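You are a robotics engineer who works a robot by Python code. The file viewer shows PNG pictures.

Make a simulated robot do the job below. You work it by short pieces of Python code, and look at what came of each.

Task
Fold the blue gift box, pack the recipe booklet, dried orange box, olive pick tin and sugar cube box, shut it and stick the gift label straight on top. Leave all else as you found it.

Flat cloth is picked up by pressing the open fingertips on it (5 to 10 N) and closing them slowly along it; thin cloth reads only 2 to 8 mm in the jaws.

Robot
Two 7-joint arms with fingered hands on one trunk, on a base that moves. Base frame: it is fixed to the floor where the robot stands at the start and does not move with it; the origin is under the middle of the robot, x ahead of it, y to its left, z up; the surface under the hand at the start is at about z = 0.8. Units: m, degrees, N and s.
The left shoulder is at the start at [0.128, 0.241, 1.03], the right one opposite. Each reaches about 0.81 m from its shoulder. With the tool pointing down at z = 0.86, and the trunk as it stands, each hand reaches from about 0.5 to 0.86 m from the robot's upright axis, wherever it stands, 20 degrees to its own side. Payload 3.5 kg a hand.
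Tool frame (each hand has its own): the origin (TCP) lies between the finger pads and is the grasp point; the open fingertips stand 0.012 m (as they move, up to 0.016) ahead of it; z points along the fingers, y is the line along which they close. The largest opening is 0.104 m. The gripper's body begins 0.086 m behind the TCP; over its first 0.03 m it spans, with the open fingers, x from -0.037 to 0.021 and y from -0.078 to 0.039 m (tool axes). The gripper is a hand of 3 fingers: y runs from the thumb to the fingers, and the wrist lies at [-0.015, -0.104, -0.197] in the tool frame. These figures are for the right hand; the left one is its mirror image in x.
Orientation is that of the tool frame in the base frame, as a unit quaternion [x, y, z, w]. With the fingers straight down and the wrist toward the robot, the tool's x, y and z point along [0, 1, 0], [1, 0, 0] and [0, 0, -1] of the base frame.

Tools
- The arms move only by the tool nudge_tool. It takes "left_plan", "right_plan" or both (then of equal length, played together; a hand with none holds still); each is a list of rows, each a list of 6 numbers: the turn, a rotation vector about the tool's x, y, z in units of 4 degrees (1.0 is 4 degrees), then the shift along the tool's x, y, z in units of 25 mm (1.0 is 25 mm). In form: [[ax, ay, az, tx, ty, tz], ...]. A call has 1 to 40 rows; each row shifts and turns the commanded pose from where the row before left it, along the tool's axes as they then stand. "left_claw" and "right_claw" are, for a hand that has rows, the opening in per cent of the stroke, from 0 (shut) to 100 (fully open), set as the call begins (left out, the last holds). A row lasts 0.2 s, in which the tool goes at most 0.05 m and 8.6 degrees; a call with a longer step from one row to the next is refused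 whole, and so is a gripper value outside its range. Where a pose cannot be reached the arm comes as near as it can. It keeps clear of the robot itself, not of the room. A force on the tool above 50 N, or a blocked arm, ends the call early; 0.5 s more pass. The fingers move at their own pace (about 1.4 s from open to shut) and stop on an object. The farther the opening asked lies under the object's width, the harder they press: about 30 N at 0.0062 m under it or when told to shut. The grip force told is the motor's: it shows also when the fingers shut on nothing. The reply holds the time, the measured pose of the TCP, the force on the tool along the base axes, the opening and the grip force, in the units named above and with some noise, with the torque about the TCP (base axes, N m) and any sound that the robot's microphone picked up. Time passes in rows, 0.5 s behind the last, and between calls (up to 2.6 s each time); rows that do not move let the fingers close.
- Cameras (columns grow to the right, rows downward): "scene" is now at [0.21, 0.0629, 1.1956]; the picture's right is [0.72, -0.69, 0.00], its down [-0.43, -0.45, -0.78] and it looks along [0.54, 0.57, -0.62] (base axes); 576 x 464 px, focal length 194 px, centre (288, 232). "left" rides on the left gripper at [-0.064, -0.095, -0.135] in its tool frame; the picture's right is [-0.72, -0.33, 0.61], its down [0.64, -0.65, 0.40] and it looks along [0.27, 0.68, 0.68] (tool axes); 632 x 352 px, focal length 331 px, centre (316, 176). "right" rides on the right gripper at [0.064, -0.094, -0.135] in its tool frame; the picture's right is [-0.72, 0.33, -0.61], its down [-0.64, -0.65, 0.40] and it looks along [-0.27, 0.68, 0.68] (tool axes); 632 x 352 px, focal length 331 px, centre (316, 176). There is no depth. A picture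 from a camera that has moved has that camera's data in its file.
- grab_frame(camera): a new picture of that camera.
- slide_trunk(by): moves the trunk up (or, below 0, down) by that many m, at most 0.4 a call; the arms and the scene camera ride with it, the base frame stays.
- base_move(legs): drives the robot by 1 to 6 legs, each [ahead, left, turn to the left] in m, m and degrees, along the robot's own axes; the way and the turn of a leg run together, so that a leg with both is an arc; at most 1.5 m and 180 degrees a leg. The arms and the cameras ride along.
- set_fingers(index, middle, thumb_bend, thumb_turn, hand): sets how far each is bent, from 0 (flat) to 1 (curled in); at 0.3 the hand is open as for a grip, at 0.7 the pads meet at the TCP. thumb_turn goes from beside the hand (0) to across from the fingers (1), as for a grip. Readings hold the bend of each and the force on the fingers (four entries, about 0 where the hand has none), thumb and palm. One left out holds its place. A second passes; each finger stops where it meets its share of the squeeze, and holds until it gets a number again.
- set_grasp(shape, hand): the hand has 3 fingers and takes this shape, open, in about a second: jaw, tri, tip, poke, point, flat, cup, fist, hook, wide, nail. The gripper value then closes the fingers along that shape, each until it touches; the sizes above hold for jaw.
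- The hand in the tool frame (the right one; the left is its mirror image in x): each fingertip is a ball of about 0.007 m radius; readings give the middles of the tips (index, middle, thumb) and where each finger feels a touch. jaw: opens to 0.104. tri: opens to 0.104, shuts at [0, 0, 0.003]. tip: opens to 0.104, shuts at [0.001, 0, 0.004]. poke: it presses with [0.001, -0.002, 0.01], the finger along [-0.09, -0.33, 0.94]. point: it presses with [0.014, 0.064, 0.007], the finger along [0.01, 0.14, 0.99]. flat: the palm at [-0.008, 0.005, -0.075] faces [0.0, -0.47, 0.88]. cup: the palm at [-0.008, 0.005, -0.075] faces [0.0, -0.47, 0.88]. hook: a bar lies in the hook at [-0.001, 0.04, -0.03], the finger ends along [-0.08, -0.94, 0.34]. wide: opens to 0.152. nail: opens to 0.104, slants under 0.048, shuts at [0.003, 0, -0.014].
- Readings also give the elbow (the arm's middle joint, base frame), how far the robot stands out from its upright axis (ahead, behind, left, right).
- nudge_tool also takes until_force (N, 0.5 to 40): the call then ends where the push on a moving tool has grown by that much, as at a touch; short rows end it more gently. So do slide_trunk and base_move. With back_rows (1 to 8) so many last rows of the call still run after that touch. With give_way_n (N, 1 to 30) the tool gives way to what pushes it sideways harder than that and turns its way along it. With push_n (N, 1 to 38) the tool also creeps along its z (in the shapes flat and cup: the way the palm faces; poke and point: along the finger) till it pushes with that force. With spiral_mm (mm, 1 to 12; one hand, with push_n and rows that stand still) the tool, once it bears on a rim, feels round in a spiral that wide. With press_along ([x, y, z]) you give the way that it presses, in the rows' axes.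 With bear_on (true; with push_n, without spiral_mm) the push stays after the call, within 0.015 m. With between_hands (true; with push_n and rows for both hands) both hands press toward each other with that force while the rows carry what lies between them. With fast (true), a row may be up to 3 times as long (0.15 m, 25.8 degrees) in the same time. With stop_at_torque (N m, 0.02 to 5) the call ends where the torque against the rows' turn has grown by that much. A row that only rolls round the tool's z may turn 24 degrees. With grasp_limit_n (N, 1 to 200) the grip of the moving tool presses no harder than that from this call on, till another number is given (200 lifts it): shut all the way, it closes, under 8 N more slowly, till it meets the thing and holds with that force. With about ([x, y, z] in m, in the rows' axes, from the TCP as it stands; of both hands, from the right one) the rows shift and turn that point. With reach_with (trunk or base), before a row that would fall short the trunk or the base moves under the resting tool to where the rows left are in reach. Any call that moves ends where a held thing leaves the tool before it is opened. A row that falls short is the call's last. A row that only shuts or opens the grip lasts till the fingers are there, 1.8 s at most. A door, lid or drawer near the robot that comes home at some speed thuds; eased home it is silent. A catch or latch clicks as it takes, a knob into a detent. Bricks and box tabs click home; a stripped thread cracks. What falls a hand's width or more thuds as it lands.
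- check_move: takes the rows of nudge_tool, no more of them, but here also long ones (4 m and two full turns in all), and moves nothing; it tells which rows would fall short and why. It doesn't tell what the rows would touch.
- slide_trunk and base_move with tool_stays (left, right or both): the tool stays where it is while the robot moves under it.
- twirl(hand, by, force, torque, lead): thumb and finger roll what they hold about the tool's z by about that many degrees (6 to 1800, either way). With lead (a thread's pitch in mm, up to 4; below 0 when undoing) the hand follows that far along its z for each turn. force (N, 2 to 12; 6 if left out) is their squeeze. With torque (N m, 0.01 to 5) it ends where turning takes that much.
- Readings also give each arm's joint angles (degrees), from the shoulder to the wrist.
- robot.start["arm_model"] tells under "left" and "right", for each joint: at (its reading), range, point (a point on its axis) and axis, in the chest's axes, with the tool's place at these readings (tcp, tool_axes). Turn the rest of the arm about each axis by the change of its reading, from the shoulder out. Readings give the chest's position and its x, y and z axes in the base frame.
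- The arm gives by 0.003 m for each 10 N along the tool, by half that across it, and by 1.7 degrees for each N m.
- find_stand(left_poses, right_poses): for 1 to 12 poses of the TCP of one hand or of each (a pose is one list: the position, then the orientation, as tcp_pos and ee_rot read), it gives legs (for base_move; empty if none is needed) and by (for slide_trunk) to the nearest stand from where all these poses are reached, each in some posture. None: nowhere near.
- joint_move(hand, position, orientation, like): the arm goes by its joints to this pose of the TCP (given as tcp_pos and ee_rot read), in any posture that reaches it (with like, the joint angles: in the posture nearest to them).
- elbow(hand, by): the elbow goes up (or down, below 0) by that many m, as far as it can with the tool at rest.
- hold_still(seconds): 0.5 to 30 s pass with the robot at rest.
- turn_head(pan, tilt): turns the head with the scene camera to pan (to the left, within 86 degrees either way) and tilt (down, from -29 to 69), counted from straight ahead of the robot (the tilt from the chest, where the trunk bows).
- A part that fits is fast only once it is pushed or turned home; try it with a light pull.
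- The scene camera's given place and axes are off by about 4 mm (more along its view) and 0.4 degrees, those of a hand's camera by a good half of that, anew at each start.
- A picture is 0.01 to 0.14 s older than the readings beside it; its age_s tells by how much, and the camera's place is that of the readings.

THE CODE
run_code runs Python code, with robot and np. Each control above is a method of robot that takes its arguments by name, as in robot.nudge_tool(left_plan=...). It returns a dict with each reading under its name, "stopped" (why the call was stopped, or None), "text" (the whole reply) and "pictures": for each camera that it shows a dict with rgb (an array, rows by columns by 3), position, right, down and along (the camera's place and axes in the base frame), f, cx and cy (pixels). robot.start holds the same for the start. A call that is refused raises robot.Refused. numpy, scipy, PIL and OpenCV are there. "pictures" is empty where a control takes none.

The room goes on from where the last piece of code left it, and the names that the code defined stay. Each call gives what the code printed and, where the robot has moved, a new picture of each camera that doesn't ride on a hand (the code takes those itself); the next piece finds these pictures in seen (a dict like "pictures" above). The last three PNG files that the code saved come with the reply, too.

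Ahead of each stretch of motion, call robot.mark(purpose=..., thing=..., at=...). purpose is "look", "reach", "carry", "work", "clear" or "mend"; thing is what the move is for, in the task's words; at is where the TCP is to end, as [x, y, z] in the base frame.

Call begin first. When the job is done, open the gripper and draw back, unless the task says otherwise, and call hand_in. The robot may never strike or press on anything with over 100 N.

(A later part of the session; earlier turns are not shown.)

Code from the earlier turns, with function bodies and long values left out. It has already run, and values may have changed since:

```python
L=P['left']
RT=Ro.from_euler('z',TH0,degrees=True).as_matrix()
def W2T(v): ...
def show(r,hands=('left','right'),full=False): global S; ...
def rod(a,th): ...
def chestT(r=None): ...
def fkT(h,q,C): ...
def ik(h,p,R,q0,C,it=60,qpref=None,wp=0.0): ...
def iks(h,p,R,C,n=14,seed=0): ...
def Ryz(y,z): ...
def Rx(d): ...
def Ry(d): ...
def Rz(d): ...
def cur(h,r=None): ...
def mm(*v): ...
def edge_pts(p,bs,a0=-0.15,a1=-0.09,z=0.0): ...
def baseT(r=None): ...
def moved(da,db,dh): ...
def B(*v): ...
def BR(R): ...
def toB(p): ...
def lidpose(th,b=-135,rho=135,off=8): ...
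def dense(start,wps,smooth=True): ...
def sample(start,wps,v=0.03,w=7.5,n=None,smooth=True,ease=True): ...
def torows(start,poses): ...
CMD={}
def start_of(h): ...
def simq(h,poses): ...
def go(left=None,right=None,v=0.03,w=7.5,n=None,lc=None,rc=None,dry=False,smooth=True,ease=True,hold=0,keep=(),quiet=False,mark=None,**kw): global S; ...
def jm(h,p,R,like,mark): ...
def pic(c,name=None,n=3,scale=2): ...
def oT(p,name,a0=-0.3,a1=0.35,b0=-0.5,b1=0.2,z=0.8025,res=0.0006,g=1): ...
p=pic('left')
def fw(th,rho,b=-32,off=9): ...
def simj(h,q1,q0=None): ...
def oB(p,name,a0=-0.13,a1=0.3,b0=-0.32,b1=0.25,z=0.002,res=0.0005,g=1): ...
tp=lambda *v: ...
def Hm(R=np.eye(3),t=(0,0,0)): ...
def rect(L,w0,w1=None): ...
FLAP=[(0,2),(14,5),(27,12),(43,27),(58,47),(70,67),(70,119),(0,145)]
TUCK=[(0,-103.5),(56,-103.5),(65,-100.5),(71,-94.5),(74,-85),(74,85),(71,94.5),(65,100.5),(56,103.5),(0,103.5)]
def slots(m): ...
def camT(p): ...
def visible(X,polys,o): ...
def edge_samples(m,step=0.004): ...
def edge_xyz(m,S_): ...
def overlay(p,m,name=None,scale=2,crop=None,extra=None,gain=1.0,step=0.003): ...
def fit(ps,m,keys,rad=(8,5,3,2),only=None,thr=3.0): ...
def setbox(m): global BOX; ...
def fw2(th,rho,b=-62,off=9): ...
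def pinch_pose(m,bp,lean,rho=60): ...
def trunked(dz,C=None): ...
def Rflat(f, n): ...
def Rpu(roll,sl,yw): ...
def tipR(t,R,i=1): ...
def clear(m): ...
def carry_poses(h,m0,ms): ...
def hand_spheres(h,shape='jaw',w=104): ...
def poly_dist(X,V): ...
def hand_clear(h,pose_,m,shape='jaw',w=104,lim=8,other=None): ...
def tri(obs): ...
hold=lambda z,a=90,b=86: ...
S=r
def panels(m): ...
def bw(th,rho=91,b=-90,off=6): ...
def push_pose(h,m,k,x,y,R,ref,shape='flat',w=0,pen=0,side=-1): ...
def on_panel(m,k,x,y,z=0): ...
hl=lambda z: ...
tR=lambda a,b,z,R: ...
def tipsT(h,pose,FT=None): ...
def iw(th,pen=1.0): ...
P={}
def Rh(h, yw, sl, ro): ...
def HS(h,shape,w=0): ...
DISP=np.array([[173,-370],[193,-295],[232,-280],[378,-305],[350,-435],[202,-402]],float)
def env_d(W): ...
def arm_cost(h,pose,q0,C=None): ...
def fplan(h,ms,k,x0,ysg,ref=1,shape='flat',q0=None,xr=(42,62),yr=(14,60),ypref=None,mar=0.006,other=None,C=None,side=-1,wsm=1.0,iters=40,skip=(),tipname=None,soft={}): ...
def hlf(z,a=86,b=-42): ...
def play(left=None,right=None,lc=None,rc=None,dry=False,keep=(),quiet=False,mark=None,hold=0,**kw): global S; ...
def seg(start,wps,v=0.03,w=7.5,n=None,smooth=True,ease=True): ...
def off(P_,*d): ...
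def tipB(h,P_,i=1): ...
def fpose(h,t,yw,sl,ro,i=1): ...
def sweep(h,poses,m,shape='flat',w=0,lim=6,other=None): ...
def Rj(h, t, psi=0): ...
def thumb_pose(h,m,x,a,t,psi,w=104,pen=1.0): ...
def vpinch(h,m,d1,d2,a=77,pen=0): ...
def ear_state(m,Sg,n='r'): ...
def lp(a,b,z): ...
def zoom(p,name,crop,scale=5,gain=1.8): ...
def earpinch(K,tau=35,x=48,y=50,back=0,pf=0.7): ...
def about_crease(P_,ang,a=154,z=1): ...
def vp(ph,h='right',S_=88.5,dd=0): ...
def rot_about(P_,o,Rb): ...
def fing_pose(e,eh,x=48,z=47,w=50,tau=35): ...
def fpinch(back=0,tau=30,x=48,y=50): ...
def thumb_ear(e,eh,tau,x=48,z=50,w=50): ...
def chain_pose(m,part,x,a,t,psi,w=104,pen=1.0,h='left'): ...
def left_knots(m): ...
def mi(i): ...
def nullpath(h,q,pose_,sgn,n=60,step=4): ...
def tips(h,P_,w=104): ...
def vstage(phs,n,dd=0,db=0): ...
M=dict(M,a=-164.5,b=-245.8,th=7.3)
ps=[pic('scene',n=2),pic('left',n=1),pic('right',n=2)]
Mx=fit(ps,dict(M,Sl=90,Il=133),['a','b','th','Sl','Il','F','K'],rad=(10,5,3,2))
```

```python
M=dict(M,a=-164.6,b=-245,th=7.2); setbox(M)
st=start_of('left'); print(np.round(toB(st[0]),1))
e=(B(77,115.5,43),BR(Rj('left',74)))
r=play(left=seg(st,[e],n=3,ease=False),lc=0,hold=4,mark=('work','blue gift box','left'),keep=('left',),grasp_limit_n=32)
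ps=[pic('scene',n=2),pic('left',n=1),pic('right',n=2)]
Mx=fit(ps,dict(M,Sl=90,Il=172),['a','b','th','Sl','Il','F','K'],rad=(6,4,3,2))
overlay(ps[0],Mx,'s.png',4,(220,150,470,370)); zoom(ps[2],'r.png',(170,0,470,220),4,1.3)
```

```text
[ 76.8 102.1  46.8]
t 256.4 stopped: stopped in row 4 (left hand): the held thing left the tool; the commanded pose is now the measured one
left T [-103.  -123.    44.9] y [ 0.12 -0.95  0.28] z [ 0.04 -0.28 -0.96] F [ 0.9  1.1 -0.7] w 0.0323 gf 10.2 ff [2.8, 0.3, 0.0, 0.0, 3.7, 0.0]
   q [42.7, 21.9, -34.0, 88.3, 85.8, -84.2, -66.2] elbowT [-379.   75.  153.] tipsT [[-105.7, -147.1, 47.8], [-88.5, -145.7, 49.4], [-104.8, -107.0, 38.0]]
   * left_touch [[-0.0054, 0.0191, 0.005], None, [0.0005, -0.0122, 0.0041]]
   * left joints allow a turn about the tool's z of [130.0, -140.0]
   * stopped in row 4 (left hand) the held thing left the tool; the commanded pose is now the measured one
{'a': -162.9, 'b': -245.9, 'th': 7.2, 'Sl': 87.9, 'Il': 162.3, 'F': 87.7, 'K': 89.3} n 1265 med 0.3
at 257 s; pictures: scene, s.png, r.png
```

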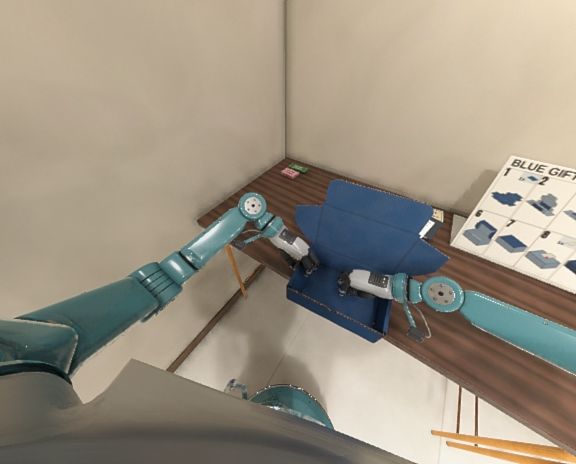

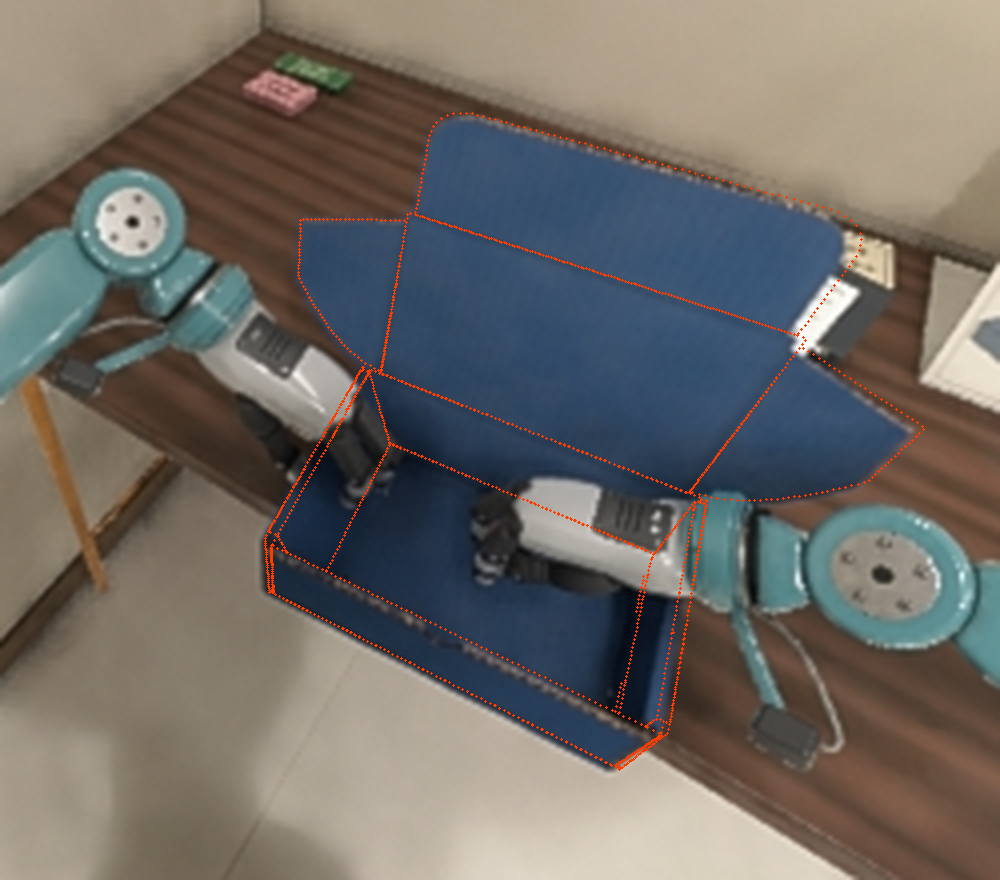

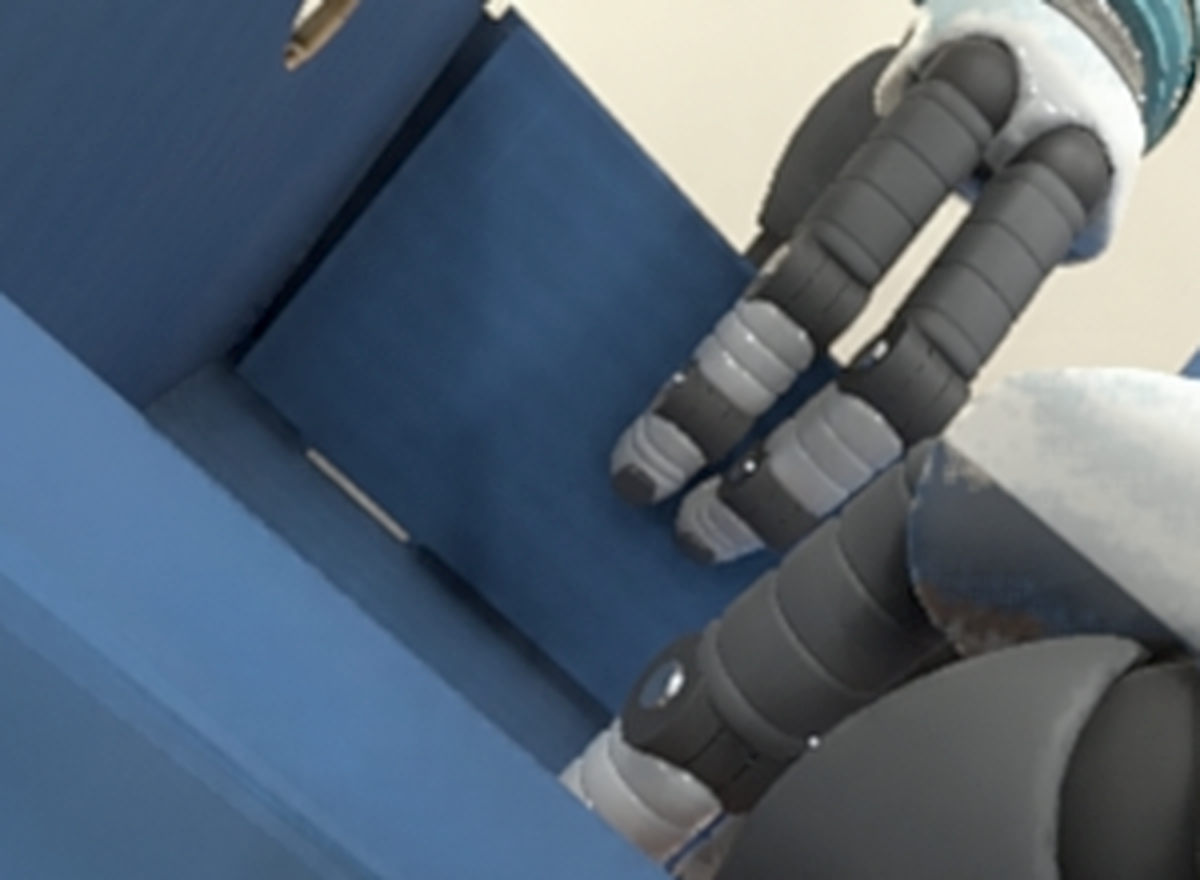

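```python
r=play(left=[e],lc=0,hold=4,mark=('work','blue gift box','left'),keep=('left',),grasp_limit_n=32); show(r,('right',))
ps=[pic('scene',n=2),pic('left',n=1),pic('right',n=2)]
zoom(ps[2],'r.png',(170,0,470,220),4,1.3); zoom(ps[1],'l.png',(0,0,632,352),2,1.3)
```

```text
t 258.5 stopped: None
left T [-101.6 -122.    44.5] y [ 0.12 -0.95  0.28] z [ 0.04 -0.27 -0.96] F [ 1.5 -0.3  0.1] w 0.019 gf 27.2 ff [16.1, 7.2, 0.1, 0.1, 21.9, 0.1]
   q [43.0, 21.9, -34.1, 87.9, 85.7, -84.4, -66.2] elbowT [-378.   75.  154.] tipsT [[-106.5, -141.1, 45.4], [-88.1, -138.8, 47.2], [-102.8, -111.4, 39.3]]
   * left_mean force [0.62, -0.85, 0.22]
   * left_touch [[-0.0068, 0.0133, 0.0038], [0.0116, 0.0146, 0.0032], [0.0001, -0.0073, 0.0034]]
   * right_mean force [0.38, 0.19, 2.95]
   * left joints allow a turn about the tool's z of [130.0, -140.0]
t 258.5 stopped: None
right T [ -76.2 -248.    12.5] y [-0.11  0.92  0.39] z [-0.03  0.38 -0.92] F [0.3 0.4 3.4] w 0.0 gf 29.7 ff [0.0, 0.0, 0.1, 0.0, 0.0, 0.0]
   q [62.1, 49.4, -86.4, 105.3, 105.5, -20.8, -53.0] elbowT [-114. -673.  248.] tipsT [[-82.7, -247.8, 9.7], [-63.5, -245.4, 11.1], [-74.7, -245.5, 14.2]]
   * left_mean force [0.62, -0.85, 0.22]
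   * left_touch [[-0.0068, 0.0133, 0.0038], [0.0116, 0.0146, 0.0032], [0.0001, -0.0073, 0.0034]]
   * right_mean force [0.38, 0.19, 2.95]
   * left joints allow a turn about the tool's z of [130.0, -140.0]
at 259 s; pictures: scene, r.png, l.png
```

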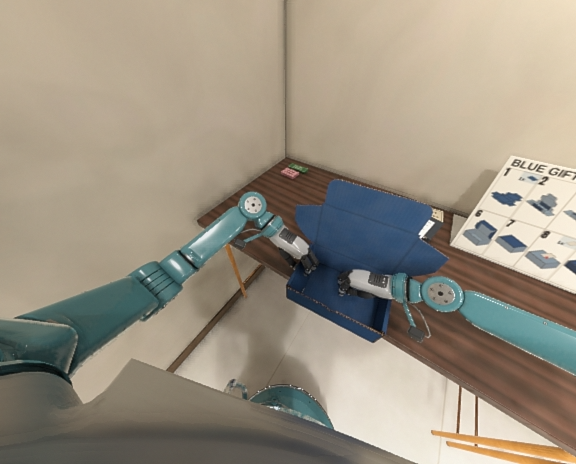

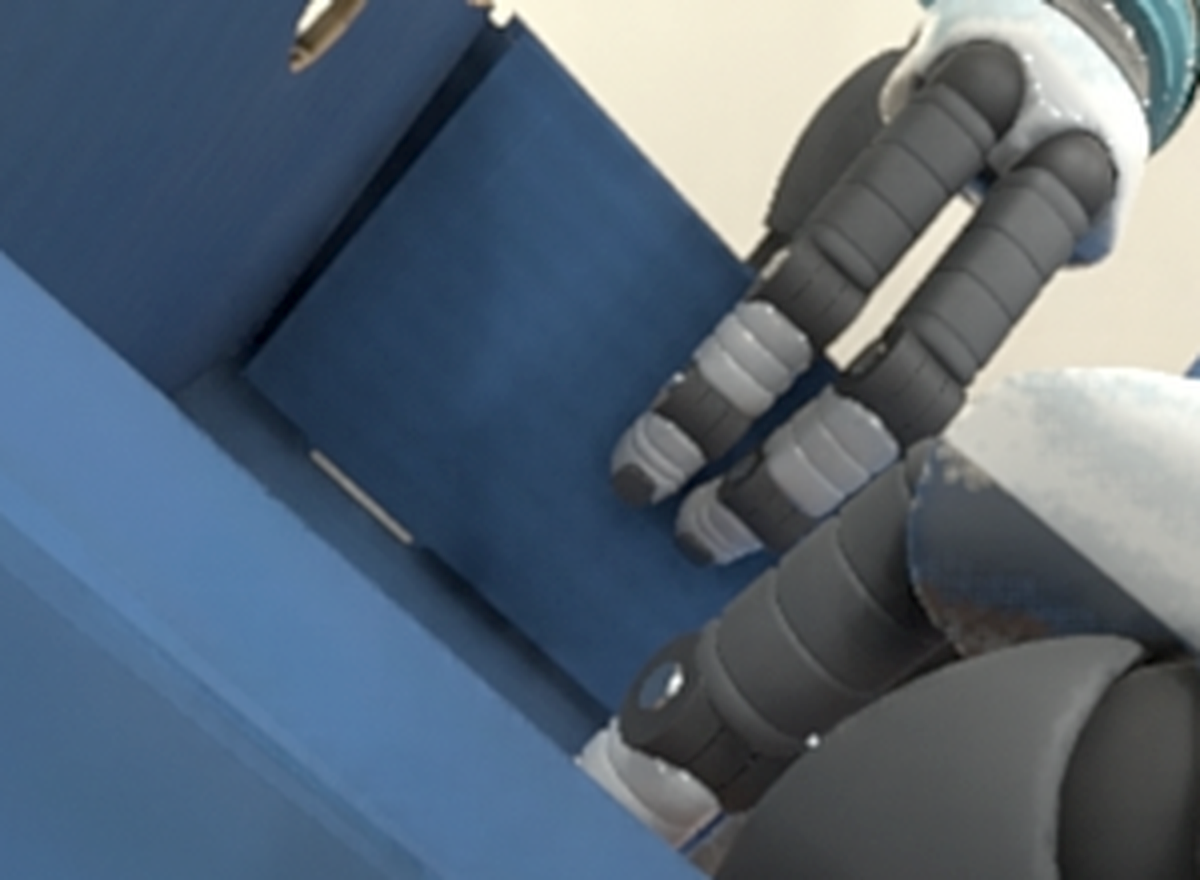

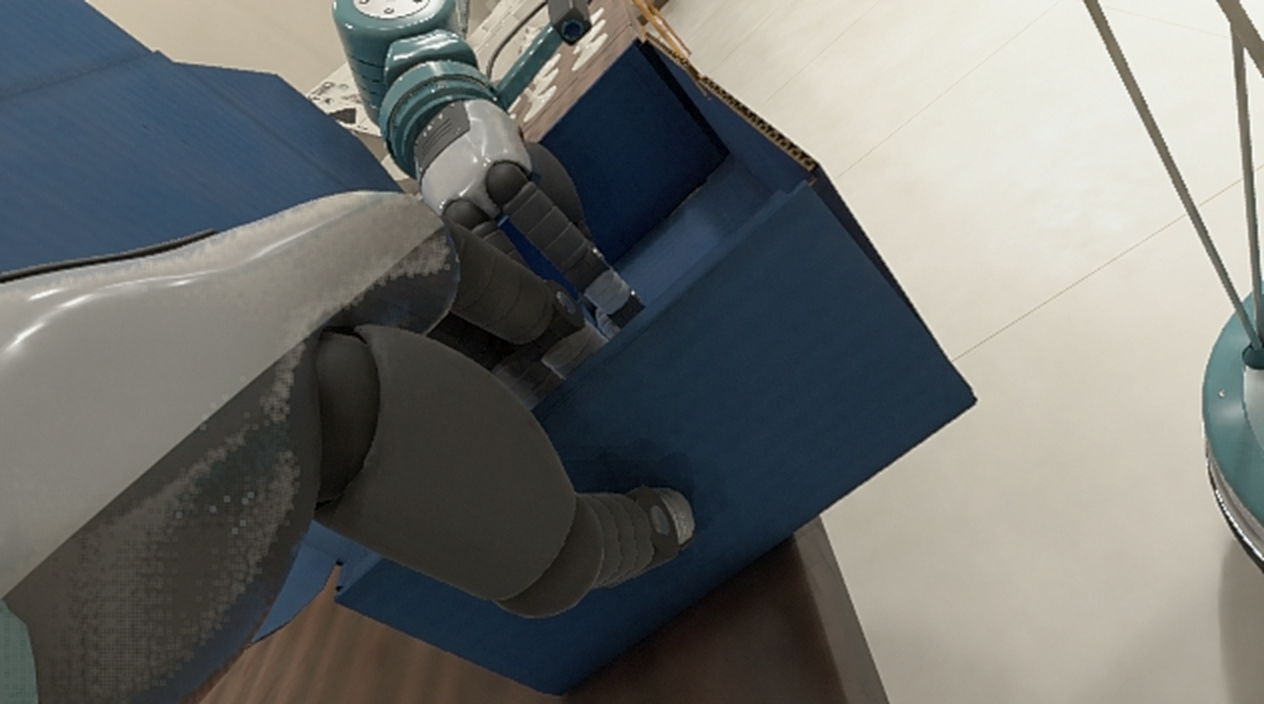

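```python
CMD.pop('right',None); sr=start_of('right'); st=start_of('left')
thumb=st[0]+st[1]@np.array(S['left_fingertips'][2])
p1=rot_about(st,thumb,Rx(-14)); print(np.round(p1[1][:,1],2))
if p1[1][2,1]<st[1][2,1]: p1=rot_about(st,thumb,Rx(14))
p1=off(p1,0,1.5,0)
print(np.round(toB(p1[0]),1),np.round(p1[1][:,1],2))
r=play(left=[st]+seg(st,[p1],n=4),right=[off(sr,0,0,-5.5)],hold=3,mark=('work','blue gift box','left'),keep=('left','right'))
ps=[pic('scene',n=2),pic('left',n=1),pic('right',n=2)]
zoom(ps[2],'r.png',(170,0,470,220),4,1.3); zoom(ps[1],'l.png',(0,0,632,352),2,1.3)
```

```text
[ 0.11 -0.86  0.5 ]
[ 77.  118.6  45.4] [ 0.11 -0.86  0.5 ]
t 260.3 stopped: None
left T [-102.  -119.7   45.5] y [ 0.11 -0.87  0.48] z [ 0.06 -0.48 -0.87] F [-0.9  0.9 -2.2] w 0.0141 gf 30.2 ff [19.7, 5.5, 0.1, 0.0, 27.0, 0.0]
   q [39.3, 21.0, -28.2, 80.8, 95.9, -84.9, -77.0] elbowT [-389.   68.  140.] tipsT [[-105.5, -130.6, 49.4], [-89.7, -129.3, 49.7], [-102.5, -112.0, 39.9]]
right T [ -76.7 -246.6   12.5] y [-0.11  0.91  0.39] z [-0.03  0.39 -0.92] F [ 0.2 -0.3 12.6] w 0.0 gf 29.6 ff [0.1, 20.8, 0.0, 0.0, 0.0, 0.0]
   q [61.6, 49.3, -85.9, 105.1, 105.7, -20.7, -53.6] elbowT [-116. -671.  245.] tipsT [[-83.2, -246.4, 9.7], [-64.0, -244.0, 11.1], [-75.2, -244.0, 14.2]]
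   * left_mean force [-0.1, 1.26, -1.95]
   * left_touch [[-0.0065, 0.0242, -0.0288], [0.0102, 0.0081, -0.0006], [-0.0004, -0.0047, 0.0036]]
   * right_mean force [-0.43, -0.59, 12.59]
   * right_touch [None, [-0.0089, -0.0016, 0.005], None]
   * left joints allow a turn about the tool's z of [110.0, -150.0]
   * right joints allow a turn about the tool's z of [0.0, -180.0]
at 260 s; pictures: scene, r.png, l.png
```

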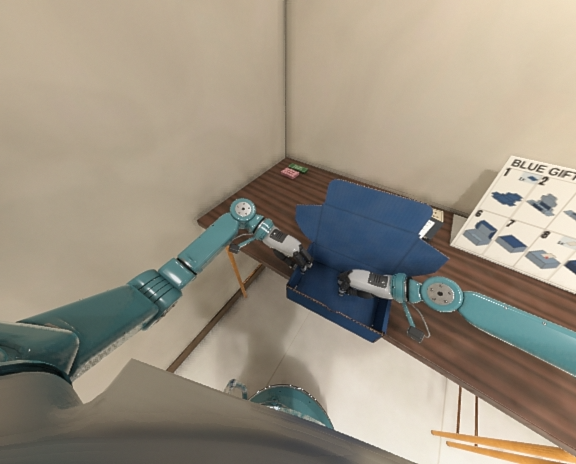

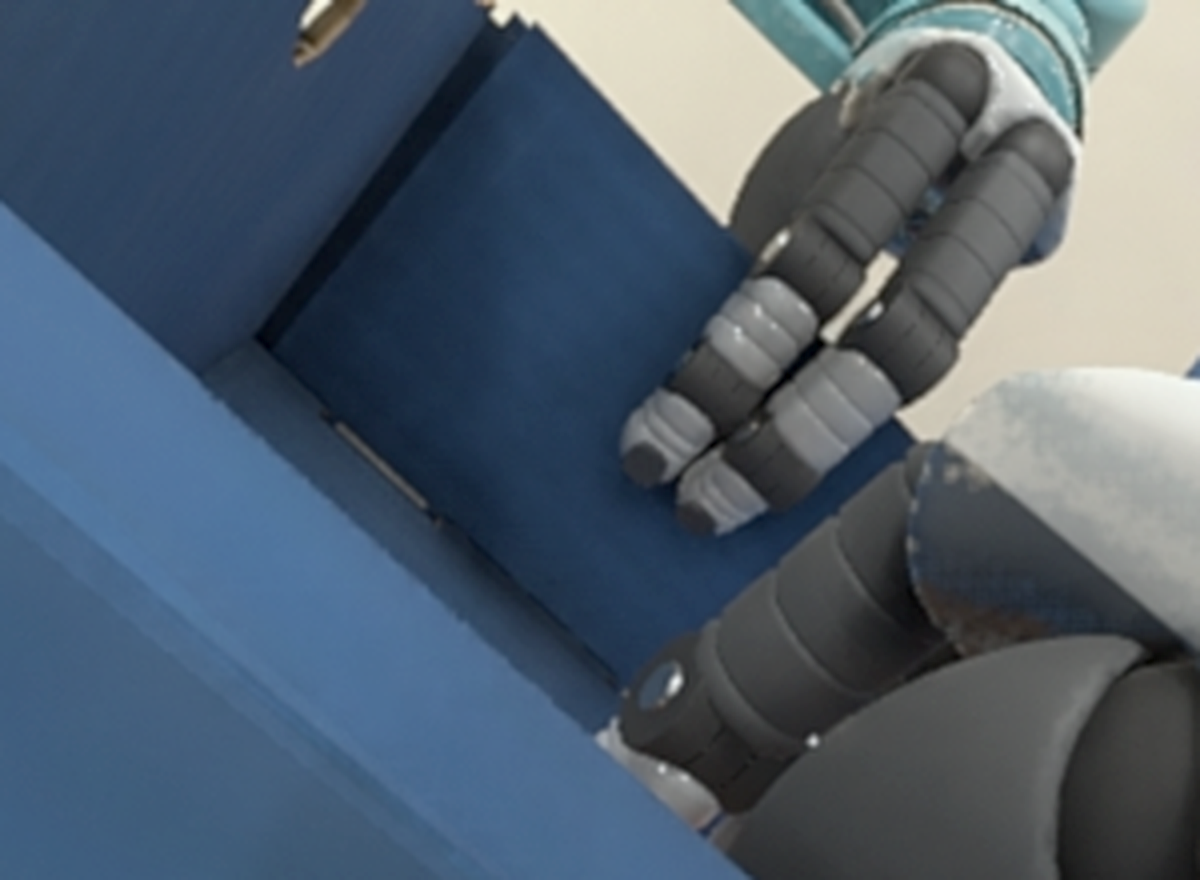

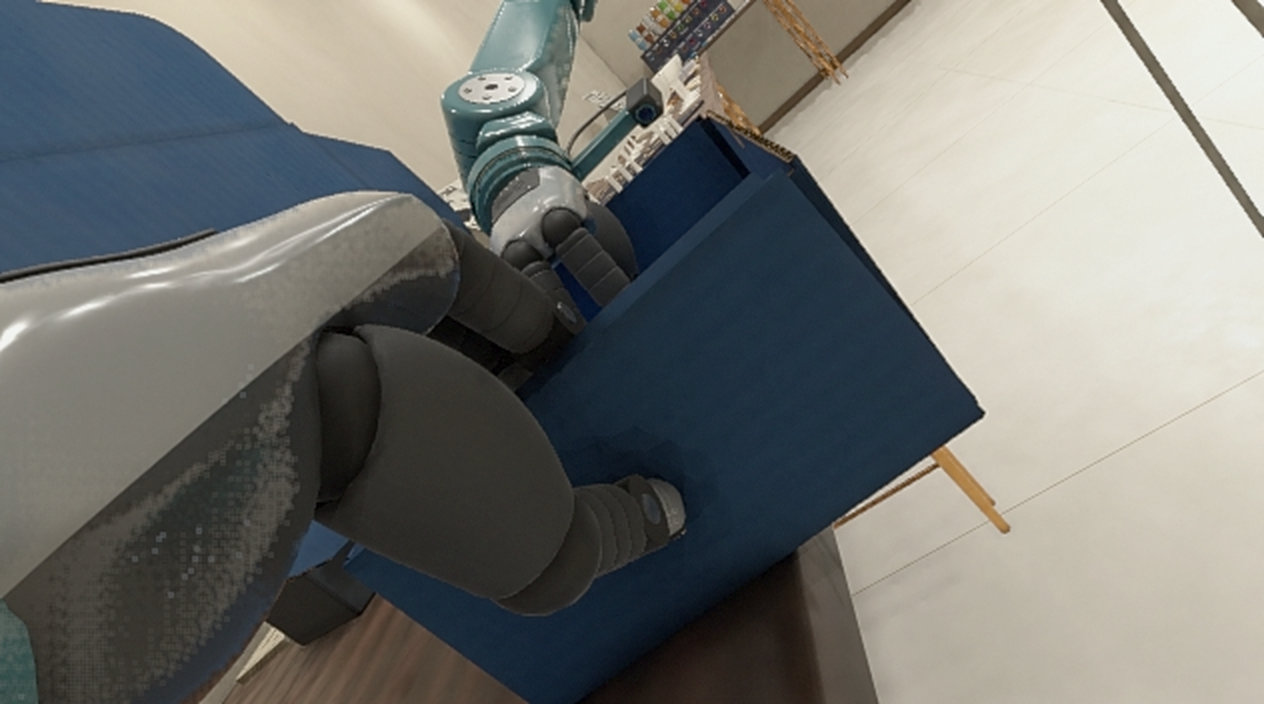

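```python
st=start_of('left'); ft=np.array(S['left_fingertips']); c=cur('left'); midp=c[0]+c[1]@((ft[0]+ft[1])/4+ft[2]/2)
Rn=BR(Rj('left',87)); p1=(midp+Rn@st[1].T@(st[0]-midp),Rn); p1=off(p1,0,0,-2)
r=play(left=seg(st,[p1],n=5),mark=('work','blue gift box','left'),keep=('left',))
if 'click, click' not in str(r.get('heard','')):
    r=play(left=seg(p1,[off(p1,0,0,-12)],n=6,ease=False),until_force=22,mark=('work','blue gift box','left'),keep=('left',))
ps=[pic('scene',n=2),pic('left',n=1),pic('right',n=2)]
zoom(ps[2],'r.png',(170,0,470,220),4,1.3); zoom(ps[1],'l.png',(0,0,632,352),2,1.3)
```

```text
t 261.8 stopped: None
left T [-102.7 -121.4   45.4] y [ 0.13 -0.99  0.06] z [ 0.01 -0.06 -1.  ] F [0.5 1.7 0.1] w 0.01 gf 29.9 ff [15.8, 6.5, 0.0, 0.1, 23.8, 0.1]
   q [47.8, 21.6, -40.6, 92.2, 76.1, -87.3, -56.4] elbowT [-366.   76.  165.] tipsT [[-109.9, -132.2, 43.5], [-91.5, -130.8, 45.2], [-104.9, -114.3, 43.4]]
   * left_touch [[-0.0086, 0.0061, 0.0025], [0.0101, 0.0062, 0.0013], [-0.0008, -0.004, 0.0018]]
   * right_touch [None, [-0.0093, -0.0012, 0.005], None]
   * left joints allow a turn about the tool's z of [140.0, -140.0]
   * heard click, click
at 262 s; pictures: scene, r.png, l.png
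```

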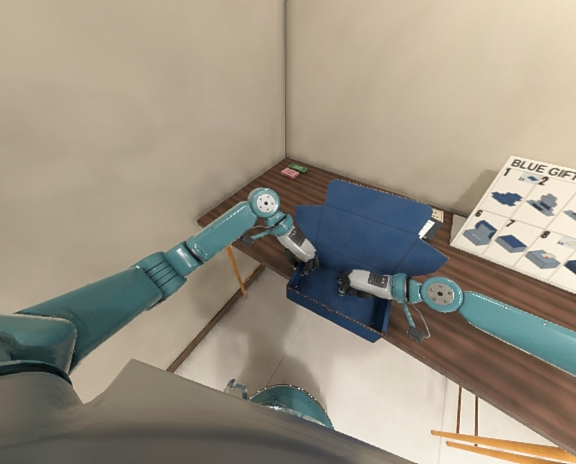

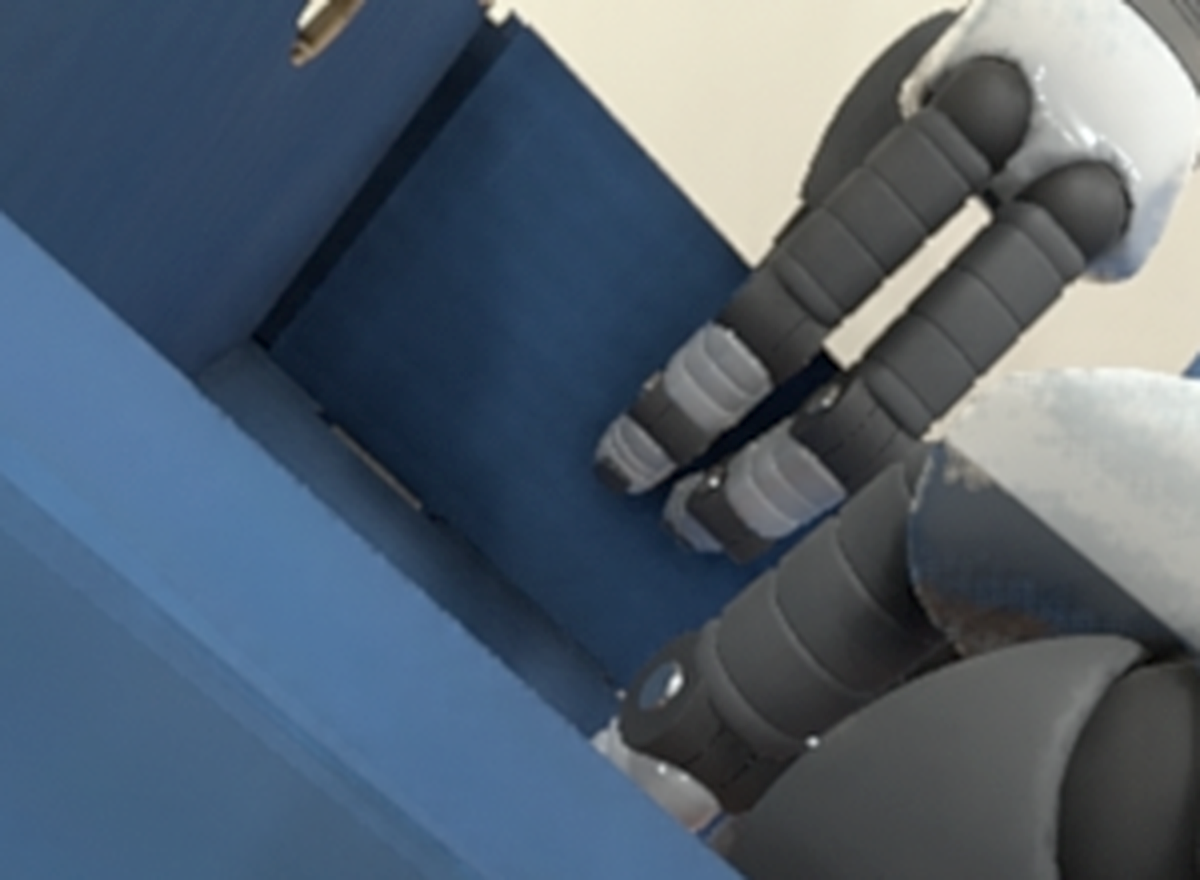

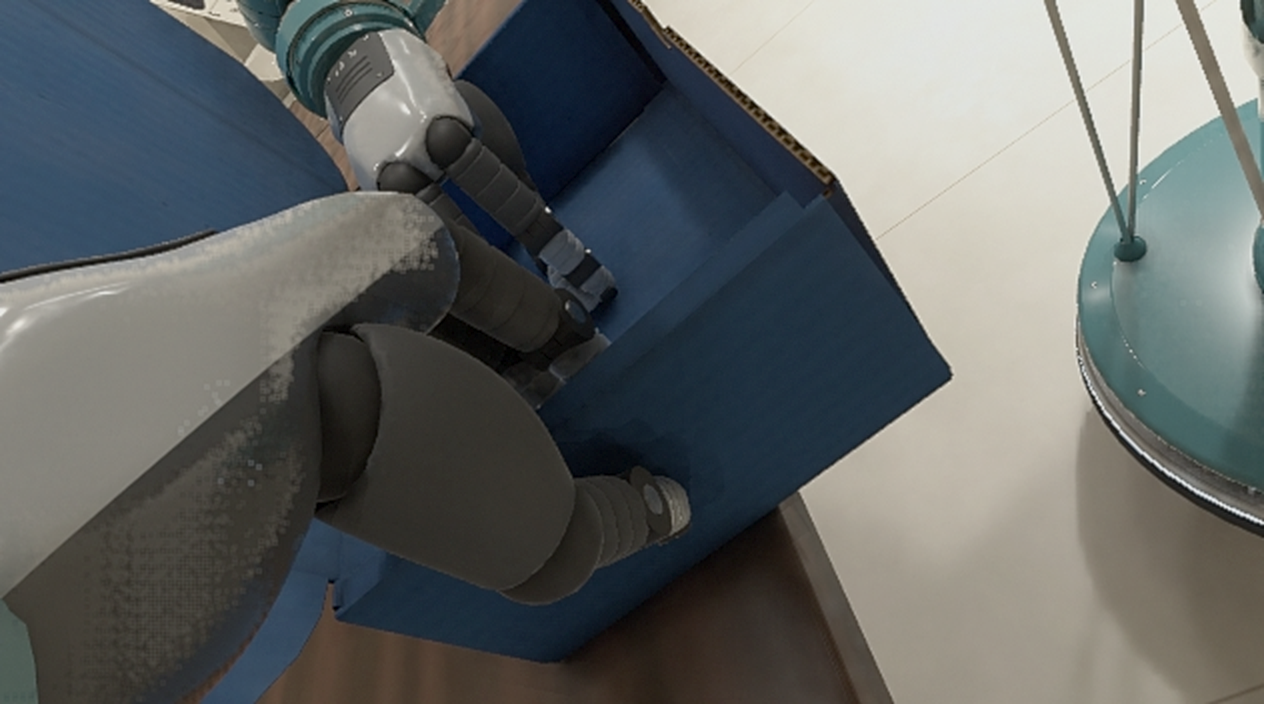

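```python
print(FLAP,TUCK,DISP)
for k in ['p','L','c2','S0c','L0c','pL','pS','pR']:
    v=globals()[k]; print(k,np.asarray(v['rgb']).shape,np.round(W2T(v['position'])*1000),np.round(np.array(v['along'])@RT,2))
print({k:(np.round(W2T(v['position'])*1000).tolist()) for k,v in P.items()})
s=pic('scene',n=8)
zoom(s,'s.png',(265,145,325,190),16,1.2)
st0=robot.start['pictures']
zoom(st0['scene'],'s0.png',(0,0,576,464),2,1.2)
print(np.round(W2T(st0['scene']['position'])*1000))
print(robot.start['trunk travel left (down, up)'],robot.start['stands out'],robot.start['chest position'],robot.start['chest axes'])
```

```text
[(0, 2), (14, 5), (27, 12), (43, 27), (58, 47), (70, 67), (70, 119), (0, 145)] [(0, -103.5), (56, -103.5), (65, -100.5), (71, -94.5), (74, -85), (74, 85), (71, 94.5), (65, 100.5), (56, 103.5), (0, 103.5)] [[ 173. -370.]
 [ 193. -295.]
 [ 232. -280.]
 [ 378. -305.]
 [ 350. -435.]
 [ 202. -402.]]
p (352, 632, 3) [-51. -43. 158.] [ 0.73  0.08 -0.68]
L (352, 632, 3) [ -59. -101.  389.] [ 0.7   0.23 -0.68]
c2 (352, 632, 3) [-474. -300. -648.] [ 0.78 -0.46 -0.44]
S0c (464, 576, 3) [-124. -444.  396.] [ 0.57  0.53 -0.62]
L0c (352, 632, 3) [ -59. -101.  389.] [ 0.7   0.23 -0.68]
pL (352, 632, 3) [-143.  122.  184.] [ 0.78 -0.13 -0.61]
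pS (464, 576, 3) [-363. -258.  527.] [ 0.55  0.38 -0.74]
pR (352, 632, 3) [-139. -278.  170.] [ 0.22  0.68 -0.7 ]
{'scene': [-364.0, -259.0, 530.0], 'left': [-179.0, -27.0, 174.0], 'right': [-125.0, -392.0, 99.0]}
[-124. -444.  396.]
[-0.13, 0.624] [0.51, 0.24, 0.6, 0.299] [0.1085, 0.0005, 1.0361] [[0.9533, 0.0, -0.3021], [0.0, 1.0, 0.0], [0.3021, 0.0, 0.9533]]
at 262 s; pictures: s.png, s0.png
```

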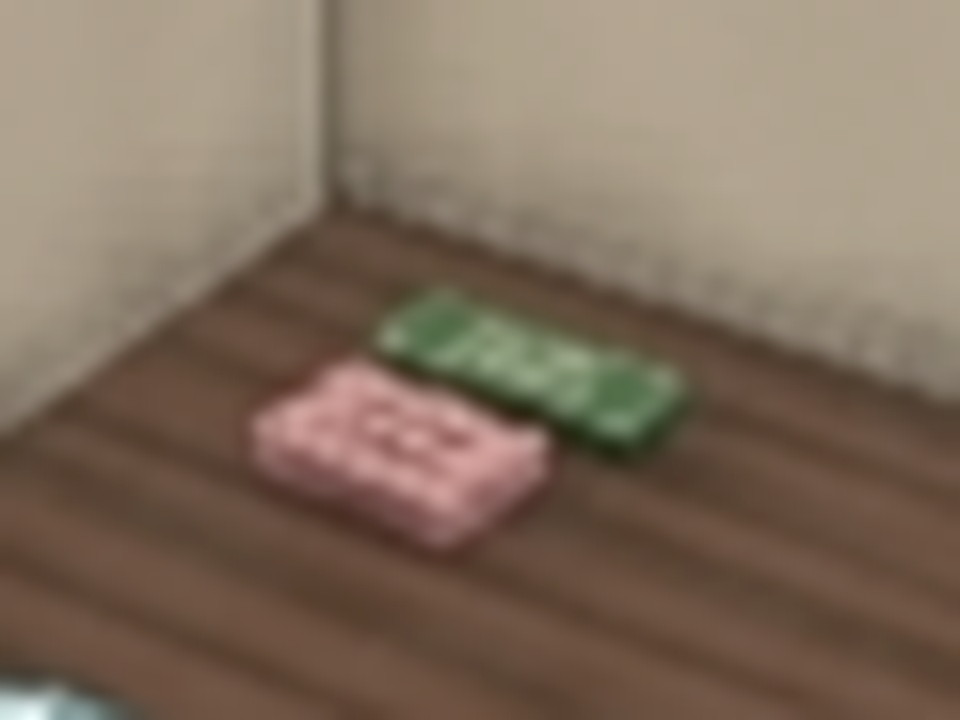

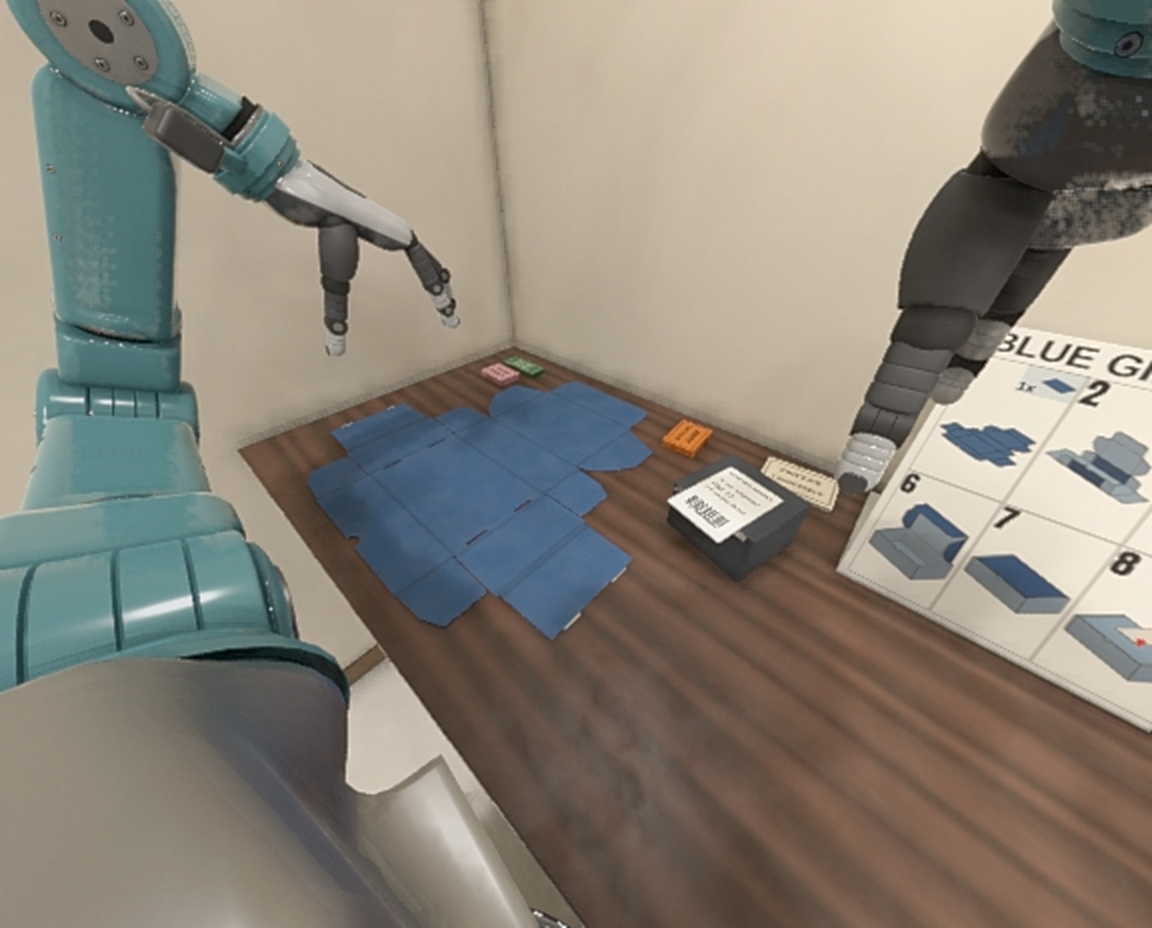

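```python
zoom(L,'a.png',(0,0,632,352),2,1.2); zoom(p,'b.png',(0,0,632,352),2,1.2); zoom(st0['scene'],'c.png',(315,195,435,300),10,1.2)
```

```text
at 262 s; pictures: a.png, b.png, c.png
```

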